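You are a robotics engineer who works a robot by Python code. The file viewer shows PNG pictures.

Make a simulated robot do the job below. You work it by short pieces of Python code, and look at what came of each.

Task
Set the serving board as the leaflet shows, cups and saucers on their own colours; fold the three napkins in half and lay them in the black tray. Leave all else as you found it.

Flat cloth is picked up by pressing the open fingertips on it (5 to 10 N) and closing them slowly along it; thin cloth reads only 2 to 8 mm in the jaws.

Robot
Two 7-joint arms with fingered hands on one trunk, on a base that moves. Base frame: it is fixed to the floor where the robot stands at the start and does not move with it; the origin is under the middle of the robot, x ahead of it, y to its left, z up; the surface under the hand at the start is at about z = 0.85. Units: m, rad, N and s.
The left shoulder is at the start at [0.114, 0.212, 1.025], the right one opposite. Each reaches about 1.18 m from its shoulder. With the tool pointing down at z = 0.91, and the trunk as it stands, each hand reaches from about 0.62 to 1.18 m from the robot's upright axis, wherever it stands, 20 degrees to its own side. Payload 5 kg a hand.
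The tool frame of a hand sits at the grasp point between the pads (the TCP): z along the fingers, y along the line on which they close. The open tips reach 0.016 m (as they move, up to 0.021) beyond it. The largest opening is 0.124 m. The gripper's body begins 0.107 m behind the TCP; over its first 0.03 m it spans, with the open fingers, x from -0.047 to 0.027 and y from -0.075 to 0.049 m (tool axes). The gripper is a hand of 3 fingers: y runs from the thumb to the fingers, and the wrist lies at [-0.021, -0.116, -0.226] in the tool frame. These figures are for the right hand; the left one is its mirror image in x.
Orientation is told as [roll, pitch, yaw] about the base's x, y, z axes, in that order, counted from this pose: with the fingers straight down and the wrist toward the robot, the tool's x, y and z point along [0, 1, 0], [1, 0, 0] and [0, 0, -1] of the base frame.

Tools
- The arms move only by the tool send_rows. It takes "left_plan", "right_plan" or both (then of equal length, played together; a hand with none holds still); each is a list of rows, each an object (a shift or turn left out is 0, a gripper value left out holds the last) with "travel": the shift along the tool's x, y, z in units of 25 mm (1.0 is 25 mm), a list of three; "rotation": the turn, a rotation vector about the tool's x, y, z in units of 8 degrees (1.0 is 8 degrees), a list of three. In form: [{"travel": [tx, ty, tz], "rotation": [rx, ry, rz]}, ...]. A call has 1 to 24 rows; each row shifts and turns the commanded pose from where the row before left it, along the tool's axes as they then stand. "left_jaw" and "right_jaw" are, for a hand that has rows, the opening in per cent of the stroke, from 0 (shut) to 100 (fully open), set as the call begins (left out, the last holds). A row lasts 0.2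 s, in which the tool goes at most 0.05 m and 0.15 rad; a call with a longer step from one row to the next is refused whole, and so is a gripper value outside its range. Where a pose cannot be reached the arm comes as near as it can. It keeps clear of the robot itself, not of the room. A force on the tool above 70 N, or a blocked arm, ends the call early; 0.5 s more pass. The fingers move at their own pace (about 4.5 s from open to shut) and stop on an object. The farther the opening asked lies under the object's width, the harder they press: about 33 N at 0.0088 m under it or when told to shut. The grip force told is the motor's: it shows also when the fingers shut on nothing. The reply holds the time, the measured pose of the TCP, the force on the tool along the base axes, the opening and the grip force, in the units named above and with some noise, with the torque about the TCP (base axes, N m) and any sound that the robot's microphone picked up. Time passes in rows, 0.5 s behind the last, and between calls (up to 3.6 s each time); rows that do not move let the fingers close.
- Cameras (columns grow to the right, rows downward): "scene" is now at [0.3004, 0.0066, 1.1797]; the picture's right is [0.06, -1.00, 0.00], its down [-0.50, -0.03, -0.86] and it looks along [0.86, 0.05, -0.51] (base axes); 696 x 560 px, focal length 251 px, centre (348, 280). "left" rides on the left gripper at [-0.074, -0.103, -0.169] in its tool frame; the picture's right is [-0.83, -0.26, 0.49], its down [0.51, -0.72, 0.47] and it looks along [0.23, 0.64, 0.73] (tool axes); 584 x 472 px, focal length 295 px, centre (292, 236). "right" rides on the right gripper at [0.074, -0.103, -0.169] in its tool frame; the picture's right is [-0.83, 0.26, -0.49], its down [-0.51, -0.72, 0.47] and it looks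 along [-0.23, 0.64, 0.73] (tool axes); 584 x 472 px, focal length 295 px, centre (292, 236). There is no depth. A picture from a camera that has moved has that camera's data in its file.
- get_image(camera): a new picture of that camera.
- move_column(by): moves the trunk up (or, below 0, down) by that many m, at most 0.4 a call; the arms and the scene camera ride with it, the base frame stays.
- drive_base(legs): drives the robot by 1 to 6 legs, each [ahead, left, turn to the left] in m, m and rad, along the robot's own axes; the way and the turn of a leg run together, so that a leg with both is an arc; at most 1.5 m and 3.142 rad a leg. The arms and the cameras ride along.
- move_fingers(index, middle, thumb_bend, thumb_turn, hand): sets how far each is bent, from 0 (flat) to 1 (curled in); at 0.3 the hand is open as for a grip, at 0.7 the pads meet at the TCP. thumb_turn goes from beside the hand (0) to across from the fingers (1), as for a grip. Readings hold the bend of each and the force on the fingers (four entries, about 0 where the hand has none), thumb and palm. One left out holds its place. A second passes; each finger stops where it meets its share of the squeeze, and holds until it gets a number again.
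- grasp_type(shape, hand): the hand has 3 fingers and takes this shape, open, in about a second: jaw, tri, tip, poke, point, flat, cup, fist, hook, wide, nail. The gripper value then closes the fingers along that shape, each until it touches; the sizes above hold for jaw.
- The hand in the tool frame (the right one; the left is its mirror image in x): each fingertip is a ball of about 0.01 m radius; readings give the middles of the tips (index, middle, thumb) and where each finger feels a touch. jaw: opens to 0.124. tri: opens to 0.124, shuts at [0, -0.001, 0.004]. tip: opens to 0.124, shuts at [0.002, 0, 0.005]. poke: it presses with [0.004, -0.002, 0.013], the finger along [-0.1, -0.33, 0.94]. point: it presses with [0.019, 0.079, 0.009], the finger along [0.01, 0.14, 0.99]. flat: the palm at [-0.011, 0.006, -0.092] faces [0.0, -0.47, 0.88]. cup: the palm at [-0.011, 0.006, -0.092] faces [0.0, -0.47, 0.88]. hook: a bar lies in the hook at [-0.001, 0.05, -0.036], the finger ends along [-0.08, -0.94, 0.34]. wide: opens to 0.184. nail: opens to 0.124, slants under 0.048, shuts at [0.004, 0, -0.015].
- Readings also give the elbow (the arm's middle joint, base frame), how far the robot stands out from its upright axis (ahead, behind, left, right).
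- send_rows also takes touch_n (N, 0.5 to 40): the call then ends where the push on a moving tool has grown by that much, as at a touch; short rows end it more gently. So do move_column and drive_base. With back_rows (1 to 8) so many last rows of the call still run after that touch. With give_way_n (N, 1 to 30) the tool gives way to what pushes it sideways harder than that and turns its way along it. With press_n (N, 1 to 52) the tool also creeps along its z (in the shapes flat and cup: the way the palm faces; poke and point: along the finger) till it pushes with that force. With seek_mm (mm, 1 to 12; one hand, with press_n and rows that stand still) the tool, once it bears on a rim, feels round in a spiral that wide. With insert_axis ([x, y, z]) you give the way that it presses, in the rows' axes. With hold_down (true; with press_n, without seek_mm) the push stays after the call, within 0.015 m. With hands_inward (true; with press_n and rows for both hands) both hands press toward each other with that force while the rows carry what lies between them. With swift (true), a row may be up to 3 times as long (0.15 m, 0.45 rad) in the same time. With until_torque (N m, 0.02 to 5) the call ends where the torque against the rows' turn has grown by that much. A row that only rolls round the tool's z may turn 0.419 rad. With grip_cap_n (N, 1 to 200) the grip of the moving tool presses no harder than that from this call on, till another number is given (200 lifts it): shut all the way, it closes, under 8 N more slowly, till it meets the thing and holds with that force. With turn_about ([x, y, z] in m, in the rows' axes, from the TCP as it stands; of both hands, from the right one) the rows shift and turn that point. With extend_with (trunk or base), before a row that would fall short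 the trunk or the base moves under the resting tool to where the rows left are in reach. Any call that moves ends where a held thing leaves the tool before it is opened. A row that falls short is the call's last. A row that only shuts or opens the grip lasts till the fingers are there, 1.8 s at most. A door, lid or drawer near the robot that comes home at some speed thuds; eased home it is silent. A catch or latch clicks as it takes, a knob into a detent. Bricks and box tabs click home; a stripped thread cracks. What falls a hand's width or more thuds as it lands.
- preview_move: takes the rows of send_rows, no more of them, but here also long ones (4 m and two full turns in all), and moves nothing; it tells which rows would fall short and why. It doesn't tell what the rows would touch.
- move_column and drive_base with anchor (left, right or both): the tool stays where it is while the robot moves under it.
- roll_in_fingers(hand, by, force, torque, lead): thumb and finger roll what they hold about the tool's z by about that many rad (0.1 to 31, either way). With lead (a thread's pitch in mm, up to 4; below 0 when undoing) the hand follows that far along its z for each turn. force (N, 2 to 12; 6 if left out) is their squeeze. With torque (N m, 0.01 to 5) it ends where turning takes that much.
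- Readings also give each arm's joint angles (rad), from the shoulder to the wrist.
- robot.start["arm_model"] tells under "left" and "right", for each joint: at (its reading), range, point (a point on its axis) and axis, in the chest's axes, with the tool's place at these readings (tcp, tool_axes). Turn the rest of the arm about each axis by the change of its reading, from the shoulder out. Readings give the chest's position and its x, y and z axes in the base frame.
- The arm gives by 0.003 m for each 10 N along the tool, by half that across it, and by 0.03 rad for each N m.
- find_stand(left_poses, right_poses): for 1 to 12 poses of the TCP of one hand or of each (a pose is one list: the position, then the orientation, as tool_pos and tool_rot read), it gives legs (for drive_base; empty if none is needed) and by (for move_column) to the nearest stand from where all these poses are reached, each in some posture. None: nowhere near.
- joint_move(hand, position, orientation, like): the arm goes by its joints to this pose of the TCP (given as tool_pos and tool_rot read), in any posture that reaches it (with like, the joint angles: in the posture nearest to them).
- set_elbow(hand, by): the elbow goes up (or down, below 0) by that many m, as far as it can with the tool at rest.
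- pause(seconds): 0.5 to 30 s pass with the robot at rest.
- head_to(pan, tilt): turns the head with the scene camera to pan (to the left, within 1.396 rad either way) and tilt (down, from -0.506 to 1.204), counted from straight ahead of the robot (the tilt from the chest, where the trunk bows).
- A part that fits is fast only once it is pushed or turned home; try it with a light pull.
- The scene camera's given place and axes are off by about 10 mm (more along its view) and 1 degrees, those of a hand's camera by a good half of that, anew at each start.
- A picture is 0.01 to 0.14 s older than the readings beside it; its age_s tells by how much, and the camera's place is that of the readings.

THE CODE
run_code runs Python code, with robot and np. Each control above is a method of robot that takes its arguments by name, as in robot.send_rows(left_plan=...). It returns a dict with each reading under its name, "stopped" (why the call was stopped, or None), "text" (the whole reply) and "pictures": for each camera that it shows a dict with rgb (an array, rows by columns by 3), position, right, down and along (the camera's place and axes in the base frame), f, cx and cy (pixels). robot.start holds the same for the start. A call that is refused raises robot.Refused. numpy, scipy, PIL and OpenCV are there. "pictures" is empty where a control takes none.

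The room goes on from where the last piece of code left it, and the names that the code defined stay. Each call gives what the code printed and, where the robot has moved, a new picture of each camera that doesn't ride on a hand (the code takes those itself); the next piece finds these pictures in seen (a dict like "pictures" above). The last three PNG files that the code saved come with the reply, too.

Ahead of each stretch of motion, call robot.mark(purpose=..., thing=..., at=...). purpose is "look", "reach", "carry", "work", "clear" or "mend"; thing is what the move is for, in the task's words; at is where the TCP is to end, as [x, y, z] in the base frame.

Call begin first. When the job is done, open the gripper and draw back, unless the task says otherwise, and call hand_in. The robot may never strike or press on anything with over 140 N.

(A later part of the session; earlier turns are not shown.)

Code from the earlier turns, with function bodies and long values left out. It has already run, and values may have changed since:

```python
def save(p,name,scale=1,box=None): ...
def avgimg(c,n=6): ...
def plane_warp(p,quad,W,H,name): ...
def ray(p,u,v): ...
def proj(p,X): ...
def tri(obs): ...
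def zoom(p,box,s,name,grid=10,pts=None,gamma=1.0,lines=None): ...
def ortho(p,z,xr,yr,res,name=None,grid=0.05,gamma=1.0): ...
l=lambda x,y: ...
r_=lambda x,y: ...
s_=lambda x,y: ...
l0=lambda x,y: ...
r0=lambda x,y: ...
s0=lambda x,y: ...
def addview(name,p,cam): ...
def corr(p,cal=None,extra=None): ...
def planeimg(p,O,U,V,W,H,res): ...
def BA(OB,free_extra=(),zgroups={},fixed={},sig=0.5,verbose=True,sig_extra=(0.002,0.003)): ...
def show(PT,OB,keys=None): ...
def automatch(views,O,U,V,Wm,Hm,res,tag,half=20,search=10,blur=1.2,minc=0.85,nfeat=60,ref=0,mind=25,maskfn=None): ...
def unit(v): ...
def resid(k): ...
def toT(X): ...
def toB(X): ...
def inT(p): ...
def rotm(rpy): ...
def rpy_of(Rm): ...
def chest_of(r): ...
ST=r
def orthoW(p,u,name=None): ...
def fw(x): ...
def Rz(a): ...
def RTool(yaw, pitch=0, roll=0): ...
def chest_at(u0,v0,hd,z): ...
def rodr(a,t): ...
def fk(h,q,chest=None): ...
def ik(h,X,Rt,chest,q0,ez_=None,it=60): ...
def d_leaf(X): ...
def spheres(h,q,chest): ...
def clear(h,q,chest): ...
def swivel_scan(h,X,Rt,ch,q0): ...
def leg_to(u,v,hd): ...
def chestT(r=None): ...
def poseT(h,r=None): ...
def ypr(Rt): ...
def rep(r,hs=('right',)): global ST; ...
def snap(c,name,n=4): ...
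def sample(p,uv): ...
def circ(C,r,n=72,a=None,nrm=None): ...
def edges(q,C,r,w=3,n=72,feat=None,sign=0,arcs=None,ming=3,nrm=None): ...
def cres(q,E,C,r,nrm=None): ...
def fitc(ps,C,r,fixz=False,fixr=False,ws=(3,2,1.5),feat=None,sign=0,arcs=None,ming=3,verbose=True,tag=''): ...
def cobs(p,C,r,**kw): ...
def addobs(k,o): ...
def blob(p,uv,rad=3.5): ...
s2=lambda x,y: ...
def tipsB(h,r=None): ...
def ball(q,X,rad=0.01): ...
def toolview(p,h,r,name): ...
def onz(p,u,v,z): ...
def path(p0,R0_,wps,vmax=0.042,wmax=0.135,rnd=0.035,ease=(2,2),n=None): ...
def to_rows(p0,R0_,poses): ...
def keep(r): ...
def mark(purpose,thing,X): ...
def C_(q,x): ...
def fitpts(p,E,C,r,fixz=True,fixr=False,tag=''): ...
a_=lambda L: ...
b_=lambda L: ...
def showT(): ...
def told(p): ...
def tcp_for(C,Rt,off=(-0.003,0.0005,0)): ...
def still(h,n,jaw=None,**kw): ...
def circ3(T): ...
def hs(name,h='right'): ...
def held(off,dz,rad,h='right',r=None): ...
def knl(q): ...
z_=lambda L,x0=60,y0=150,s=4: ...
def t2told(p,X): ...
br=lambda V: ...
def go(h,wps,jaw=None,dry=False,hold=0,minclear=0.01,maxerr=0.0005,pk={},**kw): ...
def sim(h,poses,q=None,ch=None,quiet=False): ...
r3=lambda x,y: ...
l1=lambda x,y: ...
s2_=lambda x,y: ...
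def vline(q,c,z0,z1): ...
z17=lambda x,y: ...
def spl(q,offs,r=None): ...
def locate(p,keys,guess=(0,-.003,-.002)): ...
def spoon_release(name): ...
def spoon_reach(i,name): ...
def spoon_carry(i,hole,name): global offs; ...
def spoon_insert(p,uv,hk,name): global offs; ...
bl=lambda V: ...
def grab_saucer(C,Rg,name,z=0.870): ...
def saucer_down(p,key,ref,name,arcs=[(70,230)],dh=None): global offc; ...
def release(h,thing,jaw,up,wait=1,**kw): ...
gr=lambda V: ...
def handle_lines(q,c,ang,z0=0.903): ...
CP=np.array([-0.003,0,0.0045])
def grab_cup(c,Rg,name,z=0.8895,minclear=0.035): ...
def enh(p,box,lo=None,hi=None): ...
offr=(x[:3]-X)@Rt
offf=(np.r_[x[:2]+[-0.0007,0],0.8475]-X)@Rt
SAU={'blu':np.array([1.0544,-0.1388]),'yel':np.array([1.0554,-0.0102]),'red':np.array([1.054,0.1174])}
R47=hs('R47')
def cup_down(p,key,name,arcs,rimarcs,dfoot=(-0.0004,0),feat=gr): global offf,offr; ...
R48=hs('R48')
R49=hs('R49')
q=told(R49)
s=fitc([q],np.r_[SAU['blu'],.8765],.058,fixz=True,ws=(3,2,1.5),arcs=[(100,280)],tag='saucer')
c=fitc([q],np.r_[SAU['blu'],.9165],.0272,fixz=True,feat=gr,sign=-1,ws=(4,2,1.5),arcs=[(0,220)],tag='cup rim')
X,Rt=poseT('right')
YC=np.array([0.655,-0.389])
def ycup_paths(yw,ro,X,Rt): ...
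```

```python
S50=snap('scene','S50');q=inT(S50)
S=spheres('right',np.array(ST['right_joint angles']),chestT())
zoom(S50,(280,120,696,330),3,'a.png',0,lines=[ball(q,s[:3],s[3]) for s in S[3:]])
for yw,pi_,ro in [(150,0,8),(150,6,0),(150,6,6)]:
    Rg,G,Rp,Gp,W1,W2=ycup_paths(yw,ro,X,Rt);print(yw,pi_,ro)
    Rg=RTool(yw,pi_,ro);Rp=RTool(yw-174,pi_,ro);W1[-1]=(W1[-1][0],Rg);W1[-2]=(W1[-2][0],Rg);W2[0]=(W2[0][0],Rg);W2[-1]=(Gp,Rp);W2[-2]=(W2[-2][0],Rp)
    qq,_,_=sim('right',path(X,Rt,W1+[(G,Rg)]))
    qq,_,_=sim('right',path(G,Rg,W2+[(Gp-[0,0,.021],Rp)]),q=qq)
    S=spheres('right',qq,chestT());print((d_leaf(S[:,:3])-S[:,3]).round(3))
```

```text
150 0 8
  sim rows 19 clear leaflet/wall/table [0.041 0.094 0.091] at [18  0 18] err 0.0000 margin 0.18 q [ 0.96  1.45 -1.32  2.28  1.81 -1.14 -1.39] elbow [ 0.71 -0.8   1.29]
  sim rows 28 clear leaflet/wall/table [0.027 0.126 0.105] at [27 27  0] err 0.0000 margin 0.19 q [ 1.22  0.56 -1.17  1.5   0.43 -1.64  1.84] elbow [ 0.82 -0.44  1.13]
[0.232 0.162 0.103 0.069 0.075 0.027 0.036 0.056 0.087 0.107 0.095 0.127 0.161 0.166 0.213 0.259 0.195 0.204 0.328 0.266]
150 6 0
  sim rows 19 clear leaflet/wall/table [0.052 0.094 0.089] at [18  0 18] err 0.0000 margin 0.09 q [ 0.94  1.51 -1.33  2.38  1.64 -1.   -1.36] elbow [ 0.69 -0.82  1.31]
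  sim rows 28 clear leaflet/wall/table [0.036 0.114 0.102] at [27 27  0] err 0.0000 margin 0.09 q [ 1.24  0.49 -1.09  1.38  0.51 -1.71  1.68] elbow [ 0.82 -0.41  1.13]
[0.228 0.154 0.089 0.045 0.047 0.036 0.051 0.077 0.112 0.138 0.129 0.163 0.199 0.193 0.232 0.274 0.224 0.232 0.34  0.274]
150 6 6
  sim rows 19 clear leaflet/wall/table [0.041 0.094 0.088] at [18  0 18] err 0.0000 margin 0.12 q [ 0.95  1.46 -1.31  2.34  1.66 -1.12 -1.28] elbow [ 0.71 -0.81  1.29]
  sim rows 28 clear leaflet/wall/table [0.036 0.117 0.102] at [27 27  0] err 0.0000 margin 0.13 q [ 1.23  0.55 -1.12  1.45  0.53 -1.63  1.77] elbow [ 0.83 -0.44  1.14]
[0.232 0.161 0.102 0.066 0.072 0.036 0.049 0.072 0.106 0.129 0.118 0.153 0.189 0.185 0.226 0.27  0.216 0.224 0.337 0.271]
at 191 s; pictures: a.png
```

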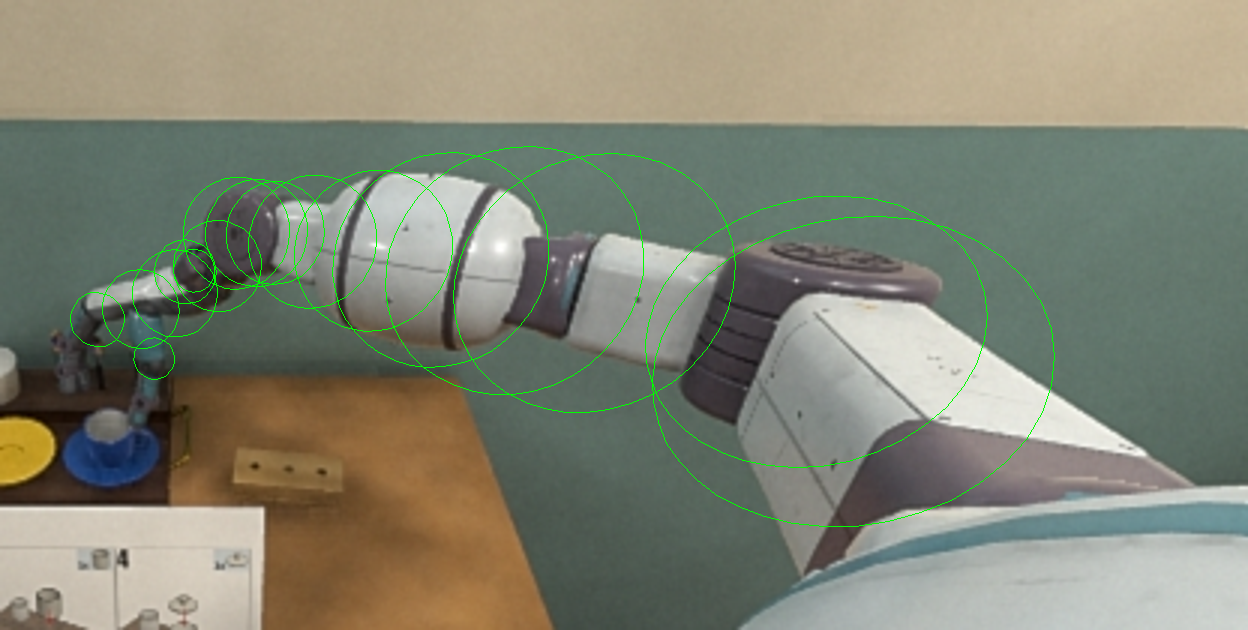

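```python
def spheres(h,q,chest):
    pts,axs,tcp,Rt=fk(h,q,chest);m=1 if h=='right' else -1;S=[]
    for t in np.linspace(0.3,1,5): S.append((*(pts[1]+(pts[3]-pts[1])*t),.085))
    S.append((*((pts[3]+pts[4])/2),.068))
    for t,rad in [(0,.062),(.2,.075),(.4,.08),(.6,.07),(.8,.052)]: S.append((*(pts[4]+(pts[5]-pts[4])*t),rad))
    for t in(-.03,0,.03): S.append((*(pts[5]+axs[5]*t),.048))
    for p,rad in [((-.021,-.083,-.182),.045),((-.015,-.045,-.14),.045),((-.01,-.01,-.11),.042),((.074,-.11,-.185),.028),((.03,-.09,-.18),.02),((-.003,.04,-.08),.03),((0,-.05,-.07),.022)]:
        S.append((*(tcp+Rt@(np.array(p)*[m,1,1])),rad))
    return np.array(S)
X,Rt=poseT('right');Rg,G,Rp,Gp,W1,W2=ycup_paths(150,0,X,Rt)
qq,_,_=sim('right',path(X,Rt,W1+[(G,Rg)]));qq,_,_=sim('right',path(G,Rg,W2+[(Gp-[0,0,.021],Rp)]),q=qq)
mark('reach','yellow cup',W1[-1][0])
go('right',W1,jaw=71,minclear=0.04)
R51=hs('R51');q=told(R51)
yf=lambda V:V[...,2]
x=fitc([q],np.r_[YC,.9025],.0272,fixz=True,feat=yf,sign=-1,ws=(4,2,1.5),arcs=[(110,340)],tag='yellow cup')
zoom(R51,(160,180,400,440),4,'r.png',20,lines=[C_(q,x),handle_lines(q,x,84)],gamma=0.8)
```

```text
sim rows 19 clear leaflet/wall/table [0.056 0.104 0.092] at [18  0 18] err 0.0000 margin 0.14 q [ 0.95  1.52 -1.35  2.32  1.8  -0.99 -1.51] elbow [ 0.69 -0.82  1.31]
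  sim rows 28 clear leaflet/wall/table [0.041 0.121 0.105] at [27 27  0] err 0.0000 margin 0.15 q [ 1.23  0.49 -1.13  1.41  0.42 -1.74  1.71] elbow [ 0.82 -0.41  1.13]
  sim rows 18 clear leaflet/wall/table [0.064 0.104 0.142] at [17  0 17] err 0.0000 margin 0.13 q [ 1.    1.58 -1.29  2.38  1.87 -1.05 -1.48] elbow [ 0.68 -0.83  1.34]
t 195.3 stopped None
   ["right joints allow a turn about the tool's z of: [0.698, -1.92]"]
  right [ 0.6534 -0.3915  0.9469] ypr [150.    0.   -0.1] F [ 0.6 -0.6  0.2] gap 0.0899 gf 0.0 [0.1, 0.1, 0.1, 0.0, 0.0, 0.1] elbow [ 0.68 -0.83  1.34] clear [0.064 0.409 0.143] q [ 1.01  1.58 -1.3   2.38  1.87 -1.05 -1.48]
yellow cup circle [ 0.656  -0.3886  0.9025  0.0276] n [35] med res [0.19]
at 195 s; pictures: scene, r.png
```

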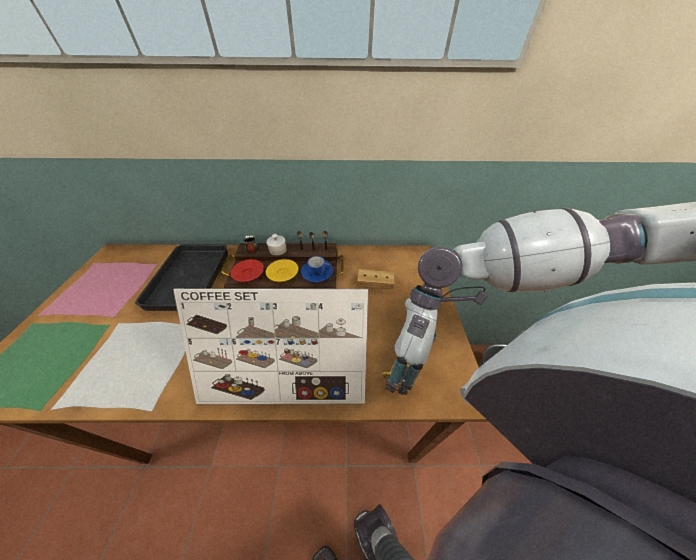

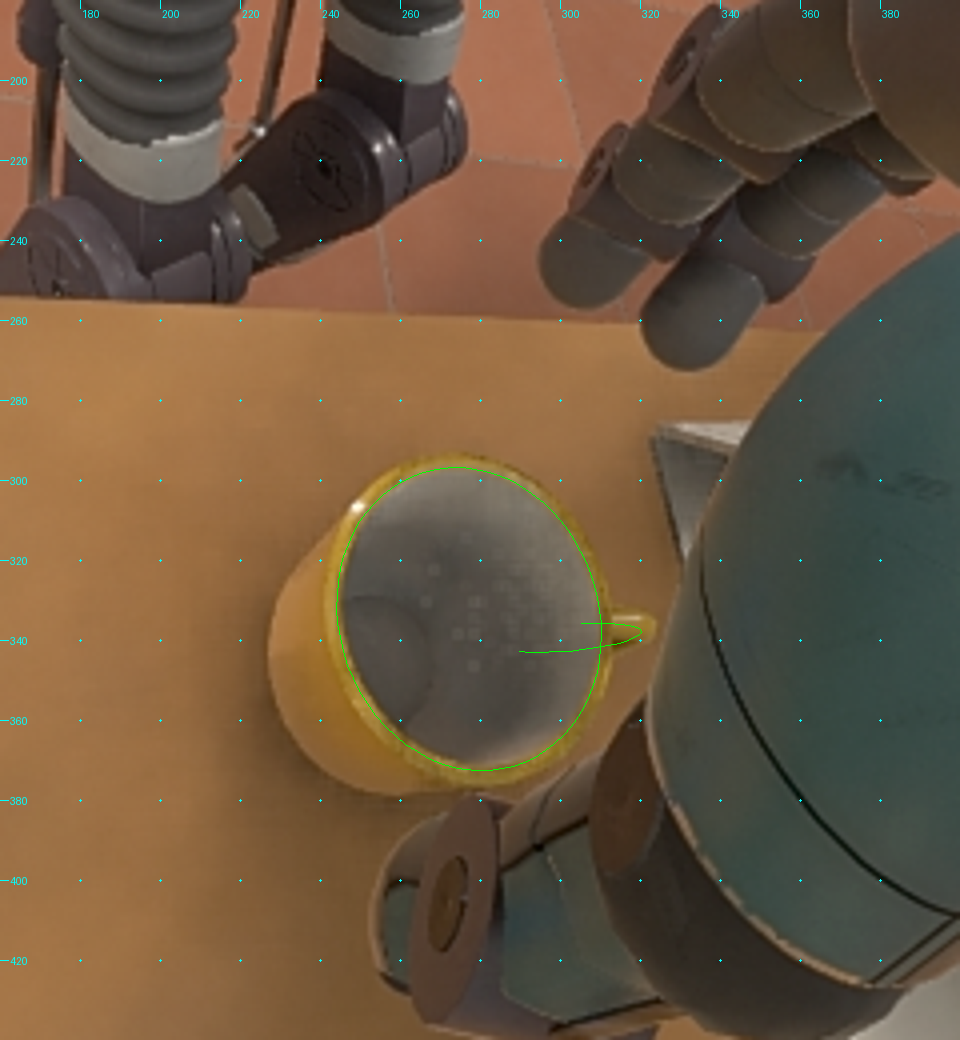

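```python
grab_cup([0.6563,-0.3897],Rg,'yellow cup',z=0.892)
R52=hs('R52');q=told(R52)
x=fitc([q],[0.6563,-0.3897,.904],.0272,fixz=True,feat=yf,sign=-1,ws=(4,2,1.5),arcs=[(120,290)],tag='yellow cup')
zoom(R52,(200,200,400,420),5,'r.png',20,lines=[C_(q,x),C_(q,np.r_[x[:2],x[2]-.05,.0148]),C_(q,np.r_[x[:2],x[2]-.03,.027])],gamma=0.8)
X,Rt=poseT('right');offr=(x[:3]-X)@Rt;offf=(np.r_[x[:2],0.8495]-X)@Rt;print(offr,offf)
Rp=RTool(-24);Gp=tcp_for(np.r_[SAU['yel']+[-0.0006,0],0.886],Rp,offf)
W2=[(X+[0.01,-0.008,0.045],RTool(146)),([0.82,-0.46,0.985],RTool(106)),([0.985,-0.35,1.005],RTool(62)),([1.035,-0.14,1.015],RTool(14)),(Gp+[-0.003,-0.01,0.05],RTool(-18)),(Gp,Rp)]
PK=dict(vmax=0.046,wmax=0.148,ease=(1,1))
poses=go('right',W2,dry=True,pk=PK);print(robot.preview_move(right_plan=to_rows(X,Rt,poses)[:24])['text'])
```

```text
sim rows 5 clear leaflet/wall/table [0.056 0.408 0.092] at [4 2 4] err 0.0000 margin 0.14 q [ 0.96  1.52 -1.36  2.32  1.81 -1.   -1.51] elbow [ 0.69 -0.82  1.32]
t 196.5 stopped None
   ["right joints allow a turn about the tool's z of: [0.873, -2.269]"]
  right [ 0.6551 -0.392   0.8963] ypr [150.   -0.1  -0.1] F [ 0.3 -0.3 -0.3] gap 0.079 gf 0.1 [0.1, 0.0, 0.0, 0.0, 0.0, 0.0] elbow [ 0.69 -0.82  1.32] clear [0.057 0.408 0.092] q [ 0.95  1.52 -1.34  2.32  1.81 -0.99 -1.52]
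t 198.7 stopped None
   ["right joints allow a turn about the tool's z of: [0.873, -2.269]"]
  right [ 0.6551 -0.3922  0.8965] ypr [150.   -0.1  -0.1] F [ 0.1 -0.3 -0.2] gap 0.0491 gf 10.7 [6.5, 4.8, 0.0, 0.0, 10.5, 0.1] elbow [ 0.69 -0.82  1.32] clear [0.056 0.408 0.093] q [ 0.95  1.52 -1.34  2.32  1.81 -0.99 -1.51]
  tips [[0.0083, 0.0324, 0.0052], [-0.0156, 0.033, 0.005], [0.0005, -0.0381, 0.0037]]
[[0.0057, 0.0252, 0.0038], [-0.0126, 0.0258, 0.0035], [-0.0029, -0.0298, 0.003]]
yellow cup circle [ 0.6592 -0.387   0.904   0.0293] n [27] med res [0.5]
[-0.0066 -0.0009 -0.0075] [-0.0065 -0.001   0.047 ]
  sim rows 23 clear leaflet/wall/table [0.045 0.119 0.114] at [22 22  0] err 0.0000 margin 0.18 q [ 1.25  0.49 -1.12  1.42  0.43 -1.77  1.7 ] elbow [ 0.82 -0.4   1.14]
every row is in reach
right fingertips at the last pose, as now bent (base frame): [[1.073, 0.195, 0.925], [1.069, 0.171, 0.925], [1.003, 0.203, 0.926]]
at 199 s; pictures: scene, r.png
```

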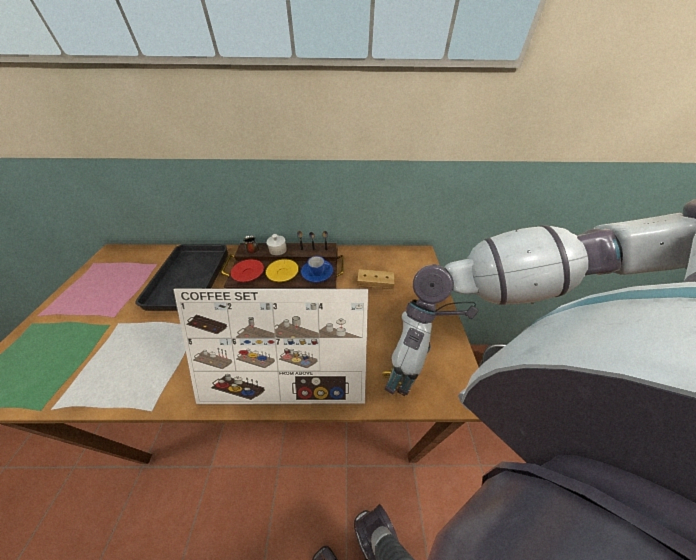

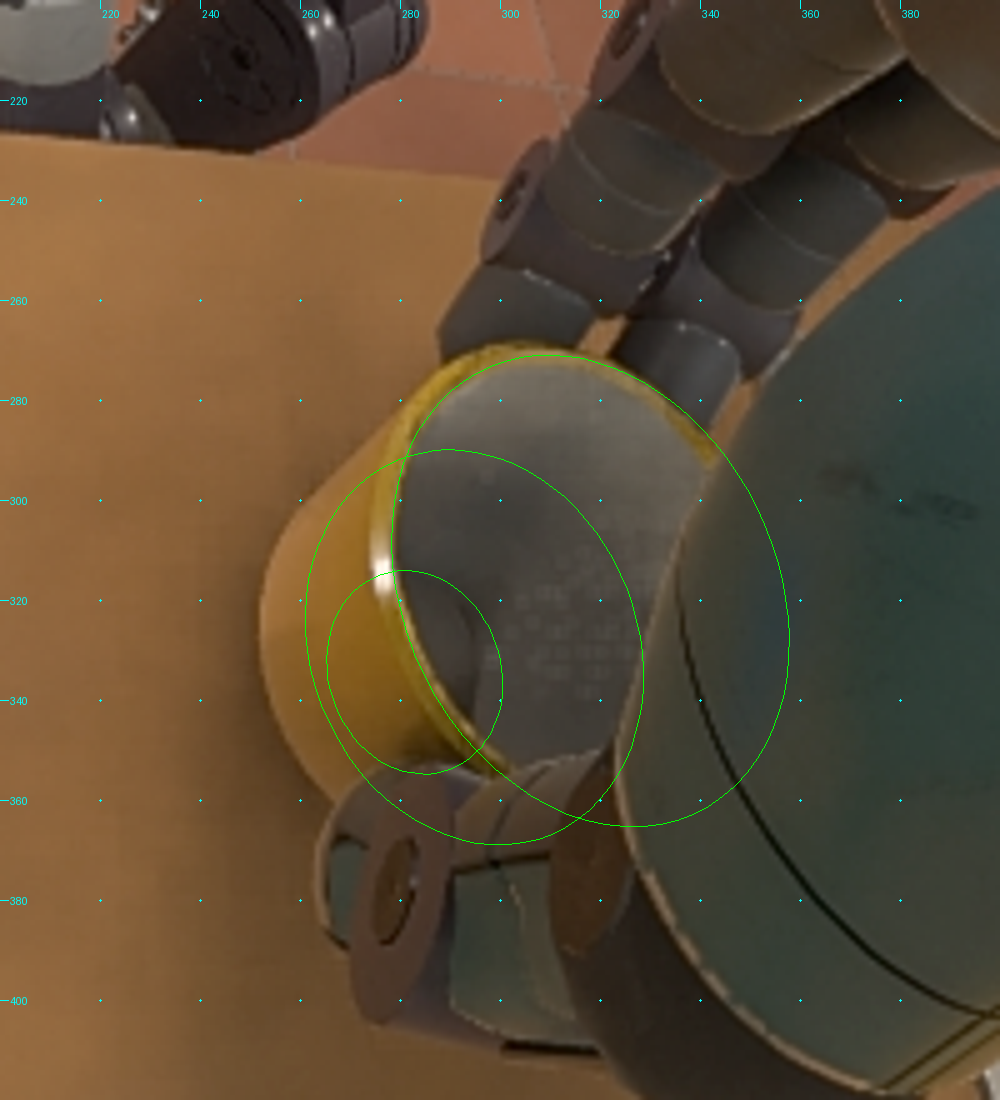

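```python
ny=lambda V:V[...,2]-(V[...,0]+V[...,1])/2
x=fitc([q],[0.6575,-0.39,.904],.0272,fixz=True,feat=ny,sign=-1,ws=(4,2,1.5),arcs=[(120,215),(240,290)],tag='yellow cup')
x51=fitc([told(R51)],[0.656,-0.389,.904],.0272,fixz=True,feat=ny,sign=-1,ws=(3,2,1.5),tag='before')
zoom(enh(R52,(282,310,320,350)),(255,270,345,370),8,'a.png',10,lines=[C_(q,np.r_[x[:2],x[2]-.05,.0148]),C_(q,x)])
zoom(enh(R51,(246,325,280,360)),(225,290,315,390),8,'b.png',10,lines=[C_(told(R51),np.r_[x51[:2],x[2]-.05,.0148]),C_(told(R51),x51)])
offr=(x[:3]-X)@Rt;offf=(np.r_[x[:2],0.8495]-X)@Rt;print(offr,offf)
assert np.linalg.norm(offr[:2]-[-0.003,-0.003])<0.003
Gp=tcp_for(np.r_[SAU['yel']+[-0.0006,0],0.886],Rp,offf)
W2=[(X+[0.01,-0.008,0.045],RTool(146)),([0.82,-0.46,0.985],RTool(106)),([0.985,-0.35,1.005],RTool(62)),([1.035,-0.14,1.015],RTool(14)),(Gp+[-0.003,-0.01,0.05],RTool(-18)),(Gp,Rp)]
mark('carry','yellow cup',Gp)
go('right',W2,pk=dict(PK,ease=(2,2)),minclear=0.035);print(ST.get('right_touch'))
R53=hs('R53');q=told(R53)
zoom(R53,(160,180,400,440),4,'r.png',20,lines=[C_(q,held(offr,0,.0272)),C_(q,np.r_[SAU['yel'],.8765,.058])],gamma=0.8)
```

```text
yellow cup circle [ 0.6574 -0.3893  0.904   0.0264] n [29] med res [0.16]
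before circle [ 0.6559 -0.3891  0.904   0.0269] n [72] med res [0.17]
[-0.0037 -0.0005 -0.0075] [-0.0036 -0.0006  0.047 ]
  sim rows 24 clear leaflet/wall/table [0.046 0.121 0.107] at [23 23  0] err 0.0000 margin 0.17 q [ 1.25  0.49 -1.12  1.43  0.43 -1.77  1.7 ] elbow [ 0.82 -0.41  1.14]
t 204.0 stopped None
   ["right joints allow a turn about the tool's z of: [1.571, -3.491]"]
  right [ 1.0571 -0.0063  0.9306] ypr [-24.1   0.3  -0.2] F [ 0.4  0.  -1.2] gap 0.0487 gf 11.0 [6.1, 4.7, 0.0, 0.0, 10.4, 0.1] elbow [ 0.83 -0.41  1.14] clear [0.048 0.12  0.126] q [ 1.26  0.49 -1.14  1.42  0.45 -1.76  1.71]
[[0.0051, 0.0248, 0.004], [-0.013, 0.0262, 0.004], [-0.0029, -0.0302, 0.0025]]
at 204 s; pictures: scene, a.png, b.png, r.png
```

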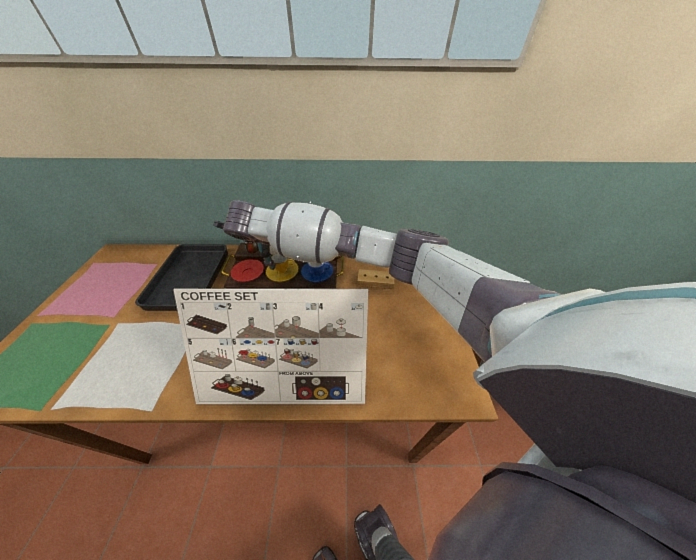

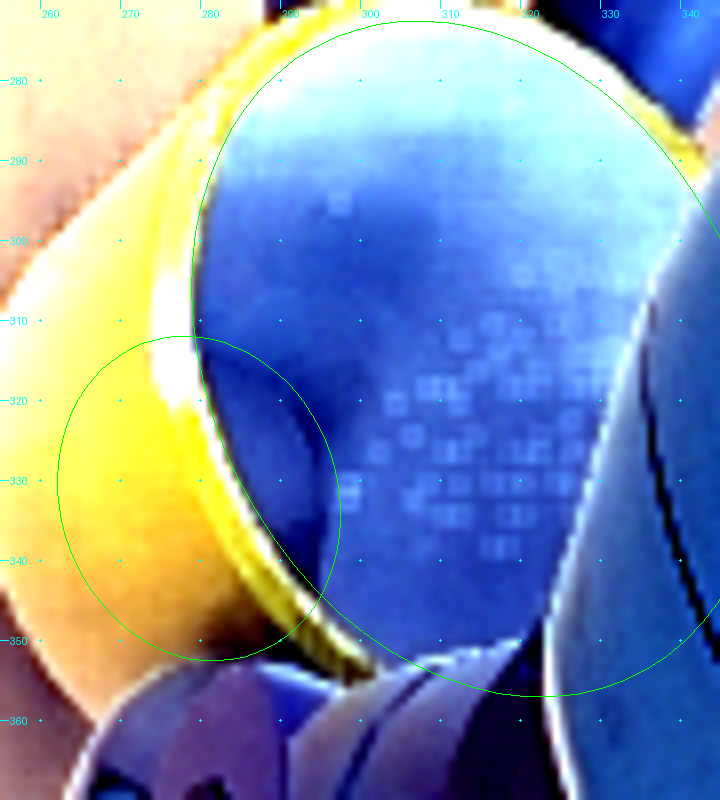

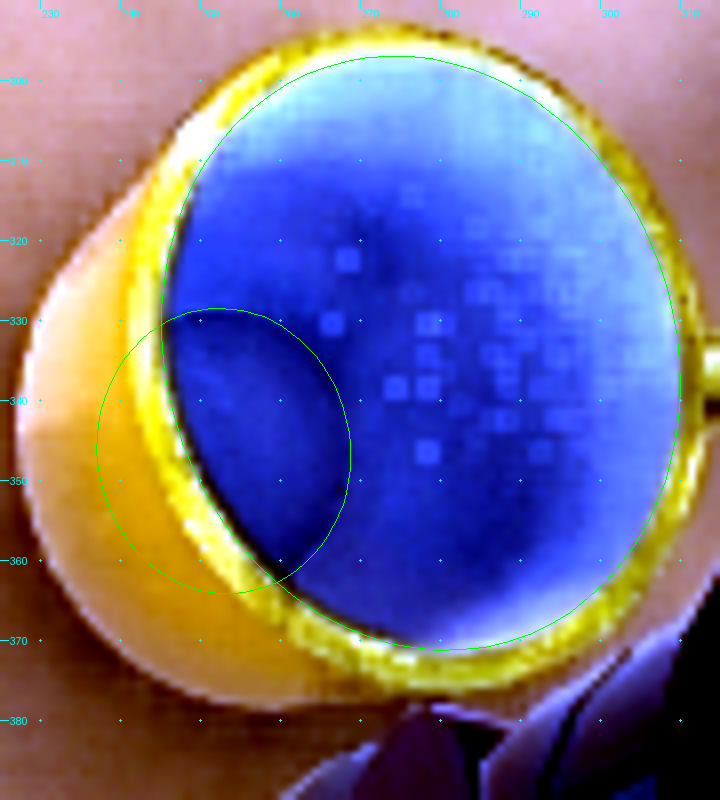

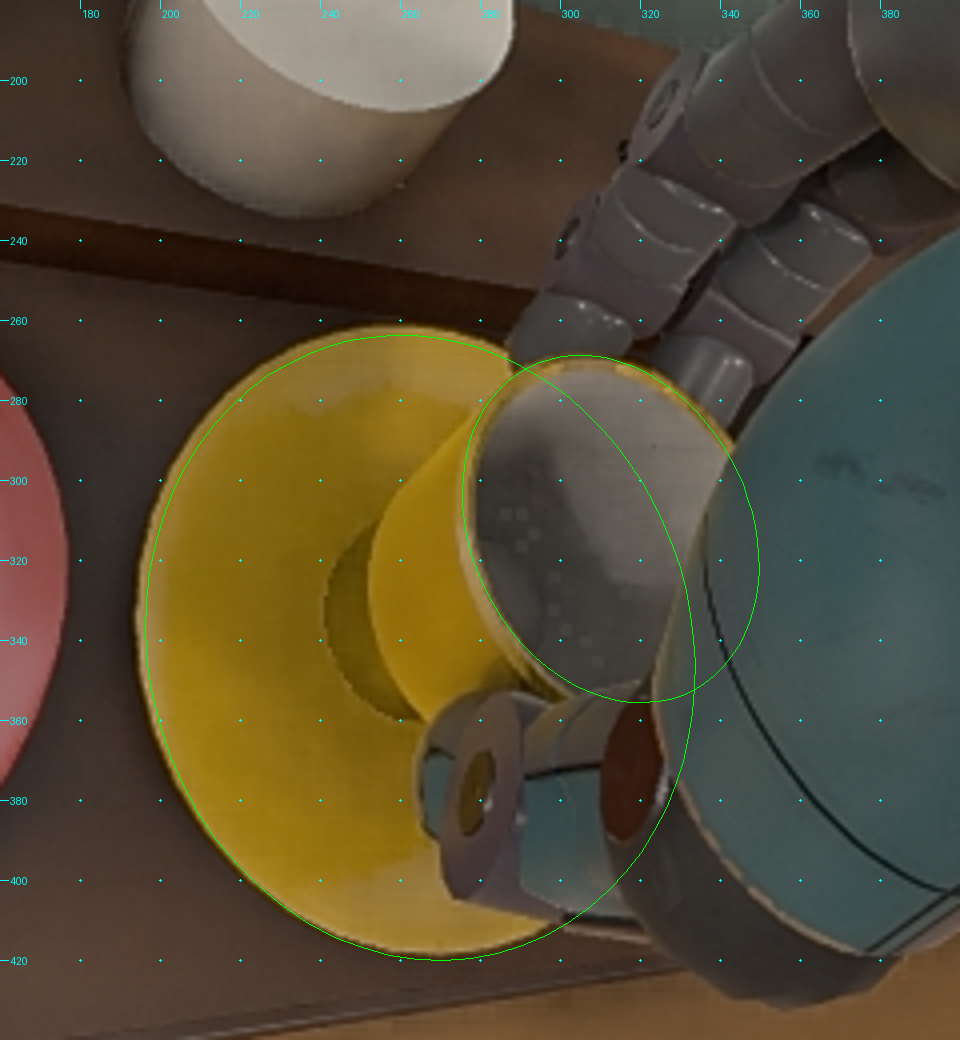

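```python
X,Rt=poseT('right');offf=np.array([-0.003,-0.002,0.047])
s=fitc([q],np.r_[SAU['yel'],.8765],.058,fixz=True,ws=(4,2,1.5),arcs=[(-10,200)],tag='saucer')
w=fitc([q],np.r_[s[:2],.865],.0205,fixz=True,fixr=True,ws=(3,2,1.5),arcs=[(60,160)],tag='well')
f=held(offf,0,0)[:3];dxy=np.r_[(s[:2]+w[:2])/2-f[:2],0];print(f,dxy);assert np.linalg.norm(dxy)<0.006
dz=f[2]-0.853;mark('carry','yellow cup',X+dxy+[0,0,-dz+0.008])
go('right',[(X+dxy+[0,0,-0.008],Rt),(X+dxy+[0,0,-dz],Rt)],pk=dict(vmax=0.004,rnd=0.004,ease=(0,0)),touch_n=3.5,minclear=0.03)
print('foot',held(offf,0,0),ST.get('right_touch'))
R54=hs('R54');q=told(R54)
zoom(R54,(160,180,400,440),4,'r.png',20,lines=[C_(q,np.r_[w[:2],.865,.0205]),C_(q,np.r_[s[:2],.8765,.058])],gamma=0.8)
```

```text
saucer circle [ 1.0569 -0.0091  0.8765  0.0585] n [43] med res [0.15]
well circle [ 1.0568 -0.0093  0.865   0.0205] n [20] med res [0.17]
[ 1.0538 -0.0083  0.8836] [ 0.003  -0.0009  0.    ]
  sim rows 8 clear leaflet/wall/table [0.042 0.117 0.096] at [7 4 7] err 0.0000 margin 0.25 q [ 1.24  0.48 -1.15  1.38  0.43 -1.72  1.72] elbow [ 0.82 -0.4   1.13]
t 206.0 stopped stopped in row 7 (right hand): the force on the tool changed by as much as was asked; the commanded pose now lies on the row's line, as far along as the tool got
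   ["right joints allow a turn about the tool's z of: [1.745, -3.316]", "stopped in row 7 (right hand): the force on the tool changed by as much as was asked; the commanded pose now lies on the row's line, as far along as the tool got"]
  right [ 1.0604 -0.0077  0.911 ] ypr [-24.    0.2  -0.2] F [ 0.5 -0.5 -0.2] gap 0.0487 gf 10.8 [6.3, 5.0, 0.0, 0.0, 10.5, 0.0] elbow [ 0.82 -0.41  1.14] clear [0.045 0.118 0.107] q [ 1.25  0.49 -1.16  1.4   0.44 -1.73  1.72]
foot [ 1.0572 -0.0098  0.864   0.    ] [[0.0055, 0.025, 0.0041], [-0.0134, 0.0261, 0.0047], [-0.0033, -0.0296, 0.0031]]
at 206 s; pictures: scene, r.png
```

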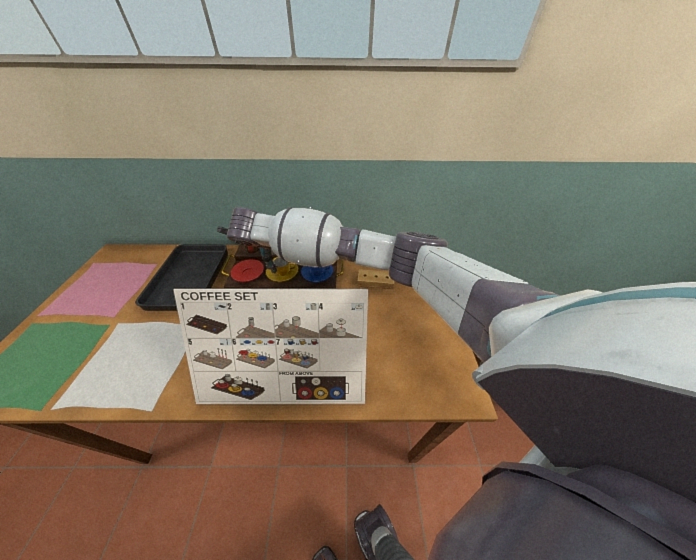

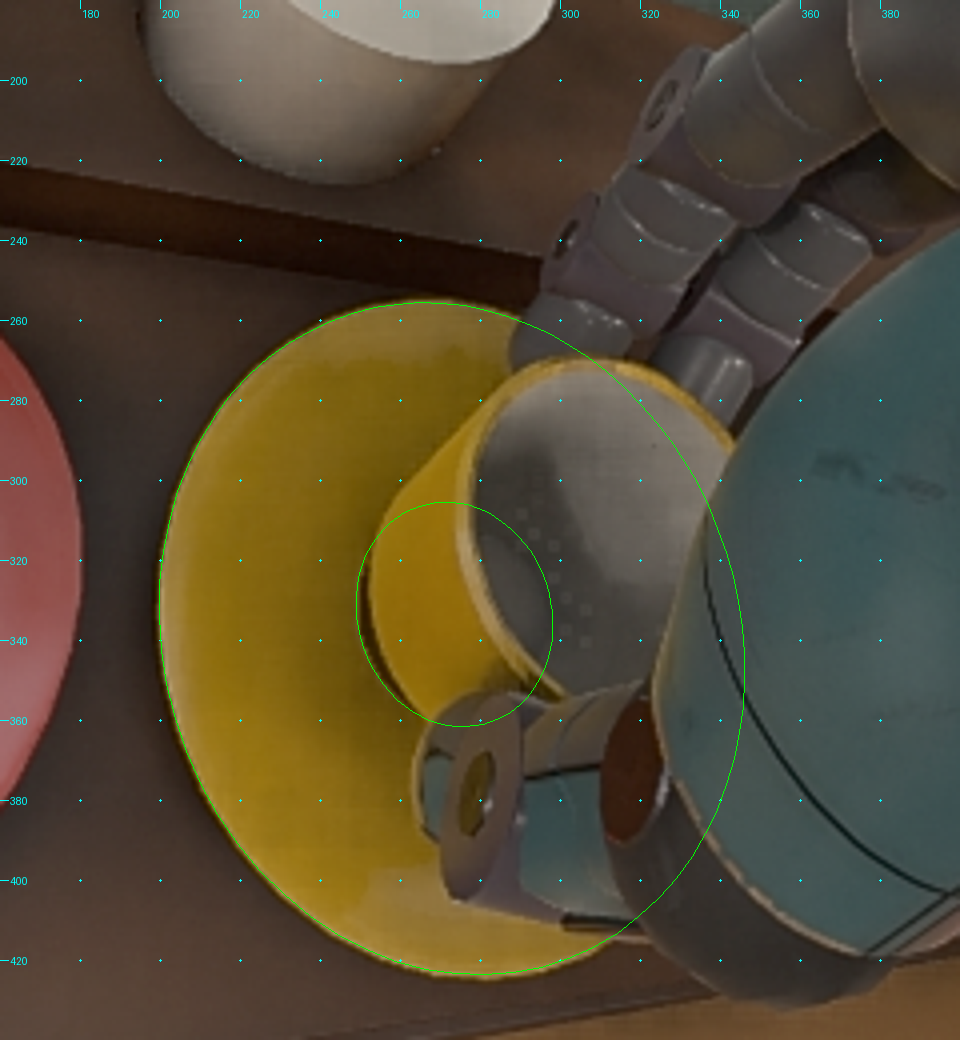

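```python
release('right','yellow cup',62,0.055,wait=2)
R55=hs('R55');q=told(R55)
s=fitc([q],[1.0575,-0.0095,.8785],.058,fixz=True,ws=(4,2,1.5),arcs=[(0,190)],tag='saucer')
c=fitc([q],[1.0575,-0.0095,.9185],.0272,fixz=True,feat=ny,sign=-1,ws=(4,2,1.5),arcs=[(-70,170)],tag='cup rim')
zoom(R55,(160,180,400,440),4,'a.png',20,lines=[C_(q,c),C_(q,s),handle_lines(q,c,-90,c[2])],gamma=0.8)
assert np.linalg.norm(c[:2]-s[:2])<0.003
X,Rt=poseT('right');Rg=RTool(48,0,27);RC=np.array([0.8995,-0.158]);G=tcp_for(np.r_[RC,0.8895],Rg,CP)
mark('reach','red cup',G+[0,0,0.05])
go('right',[([1.02,-0.06,0.995],RTool(15,0,10)),([0.95,-0.14,0.99],RTool(44,0,25)),(G+[0.003,0,0.075],Rg),(G+[0,0,0.05],Rg)],jaw=71,pk=dict(vmax=0.034,rnd=0.025),minclear=0.04)
R56=hs('R56');q=told(R56)
x=fitc([q],np.r_[RC,.902],.0272,fixz=True,feat=lambda V:V[...,1]-V[...,0],sign=-1,ws=(4,2,1.5),arcs=[(0,220)],tag='red cup')
zoom(R56,(160,180,400,440),4,'r.png',20,lines=[C_(q,x),handle_lines(q,x,-88)],gamma=0.8)
```

```text
t 208.9 stopped None
   ["right joints allow a turn about the tool's z of: [1.571, -3.665]"]
  right [ 1.0602 -0.008   0.9652] ypr [-24.    0.2  -0.2] F [ 0.1 -0.3  0. ] gap 0.0769 gf 0.0 [0.1, 0.0, 0.0, 0.0, 0.0, 0.1] elbow [ 0.83 -0.41  1.16] clear [0.058 0.118 0.161] q [ 1.29  0.5  -1.12  1.45  0.47 -1.81  1.69]
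saucer circle [ 1.0565 -0.0086  0.8785  0.0579] n [39] med res [0.1]
cup rim circle [ 1.0554 -0.0112  0.9185  0.0272] n [49] med res [0.15]
  sim rows 14 clear leaflet/wall/table [0.062 0.119 0.133] at [13  0 13] err 0.0000 margin 0.23 q [ 0.96  1.2  -1.05  1.97  1.32 -0.65  0.54] elbow [ 0.76 -0.73  1.21]
t 212.0 stopped None
   ["right joints allow a turn about the tool's z of: [2.443, -3.316]"]
  right [ 0.8986 -0.1563  0.9455] ypr [47.9  0.  26.8] F [ 0.4 -0.6 -0.2] gap 0.0879 gf 0.2 [0.0, 0.0, 0.0, 0.0, 0.0, 0.0] elbow [ 0.76 -0.73  1.22] clear [0.061 0.256 0.134] q [ 0.97  1.2  -1.07  1.97  1.31 -0.65  0.56]
red cup circle [ 0.9004 -0.1583  0.902   0.0272] n [44] med res [0.08]
at 212 s; pictures: scene, a.png, r.png
```

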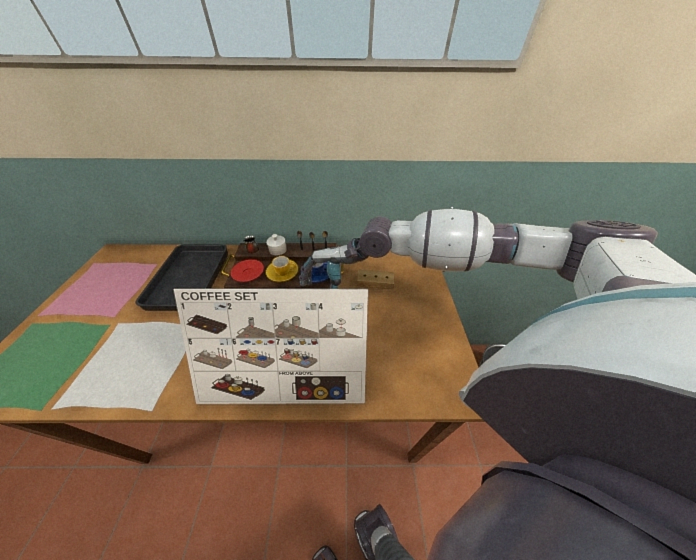

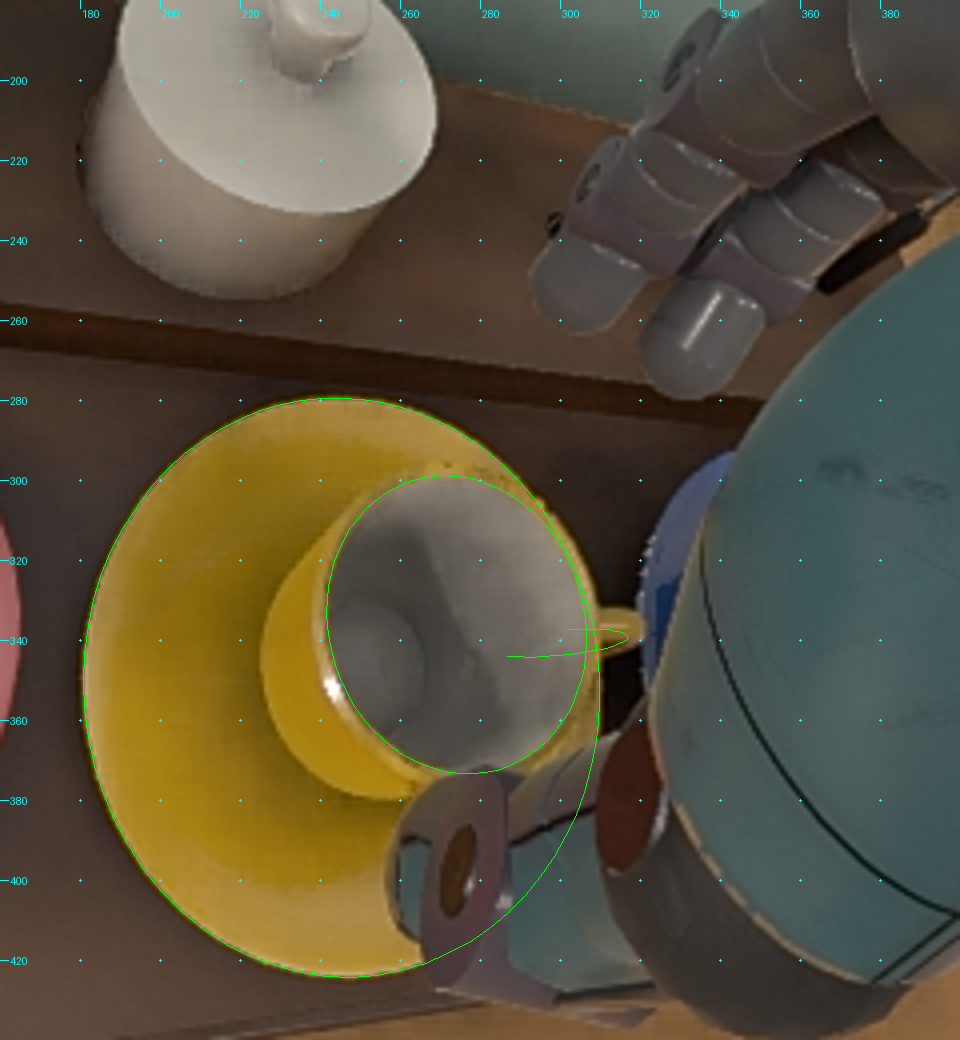

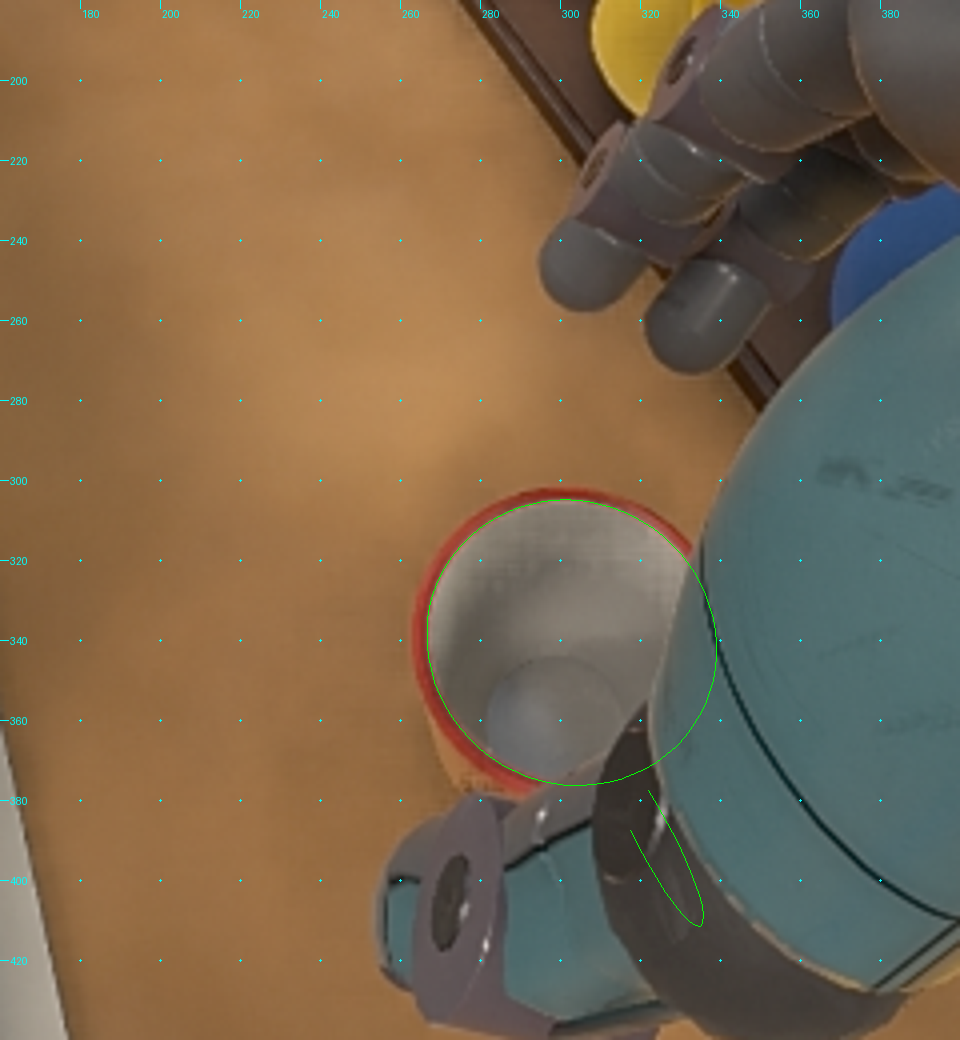

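```python
CP=np.array([-0.003,-0.0015,0.0045])
grab_cup([0.9004,-0.1583],Rg,'red cup')
T=ST['right_touch'];assert all(t is not None for t in T) and 0.044<ST['right_finger_gap']<0.053
R57=hs('R57');q=told(R57);nr=lambda V:V[...,1]-V[...,0]
x=fitc([q],[0.9004,-0.1583,.902],.0272,fixz=True,feat=nr,sign=-1,ws=(4,2,1.5),arcs=[(30,190)],tag='red cup')
zoom(enh(R57,(278,305,320,350)),(255,270,345,370),8,'a.png',10,lines=[C_(q,np.r_[x[:2],.852,.0148]),C_(q,x)])
X,Rt=poseT('right');offr=(x[:3]-X)@Rt;offf=(np.r_[x[:2],0.8475]-X)@Rt;print(offr,offf)
Rp=RTool(46,0,27);Gp=tcp_for(np.r_[SAU['red'],0.884],Rp,offf)
mark('carry','red cup',Gp)
go('right',[(X+[0.01,0,0.075],Rt),([0.965,-0.02,0.99],Rp),(Gp+[-0.012,-0.008,0.055],Rp),(Gp+[0,0,0.02],Rp),(Gp,Rp)],pk=dict(vmax=0.03,rnd=0.025,ease=(3,2)),minclear=0.04)
print(ST.get('right_touch'))
R58=hs('R58');q=told(R58)
zoom(R58,(0,0,584,472),2,'r.png',50,lines=[C_(q,held(offr,0,.0272)),C_(q,np.r_[SAU['red'],.8765,.058])],gamma=0.8)
```

```text
sim rows 5 clear leaflet/wall/table [0.06  0.253 0.083] at [1 2 4] err 0.0000 margin 0.56 q [ 0.93  1.17 -1.1   1.9   1.29 -0.58  0.51] elbow [ 0.76 -0.72  1.2 ]
t 213.3 stopped None
   ["right joints allow a turn about the tool's z of: [2.618, -3.316]"]
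  right [ 0.9007 -0.1572  0.8949] ypr [48.  -0.1 27.2] F [ 0.6 -0.5  0.2] gap 0.0784 gf 0.2 [0.1, 0.1, 0.1, 0.0, 0.0, 0.1] elbow [ 0.75 -0.72  1.2 ] clear [0.063 0.253 0.083] q [ 0.92  1.17 -1.09  1.9   1.3  -0.58  0.5 ]
t 215.4 stopped None
   ["right joints allow a turn about the tool's z of: [2.618, -3.316]"]
  right [ 0.9008 -0.1571  0.8949] ypr [48.  -0.1 27.2] F [ 0.6 -0.5  0.3] gap 0.049 gf 11.7 [6.4, 4.3, 0.1, 0.0, 10.7, 0.0] elbow [ 0.75 -0.72  1.2 ] clear [0.063 0.254 0.082] q [ 0.92  1.17 -1.09  1.9   1.3  -0.58  0.5 ]
  tips [[0.0088, 0.0324, 0.0052], [-0.0152, 0.0329, 0.0044], [-0.0002, -0.0377, 0.0035]]
[[0.0059, 0.0263, 0.0035], [-0.0138, 0.0246, 0.0054], [0.0002, -0.0294, 0.0033]]
red cup circle [ 0.8991 -0.1596  0.902   0.0269] n [32] med res [0.11]
[ 0.0029 -0.003  -0.0065] [-0.0221 -0.0031  0.0419]
  sim rows 17 clear leaflet/wall/table [0.062 0.101 0.09 ] at [ 0 16  0] err 0.0000 margin 0.56 q [ 1.26  0.53 -1.08  1.16  1.33 -0.81  0.34] elbow [ 0.83 -0.42  1.15]
t 219.3 stopped None
   ["right joints allow a turn about the tool's z of: [1.92, -1.047]"]
  right [1.0549 0.1212 0.9307] ypr [46.2  0.2 26.8] F [-0.  -0.7 -0.4] gap 0.0484 gf 10.9 [6.4, 4.4, 0.1, 0.0, 10.5, 0.0] elbow [ 0.83 -0.42  1.15] clear [0.065 0.103 0.117] q [ 1.26  0.53 -1.08  1.16  1.32 -0.81  0.34]
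[[0.0067, 0.0265, 0.0029], [-0.0136, 0.0253, 0.0049], [-0.0003, -0.0296, 0.0027]]
at 219 s; pictures: scene, a.png, r.png
```

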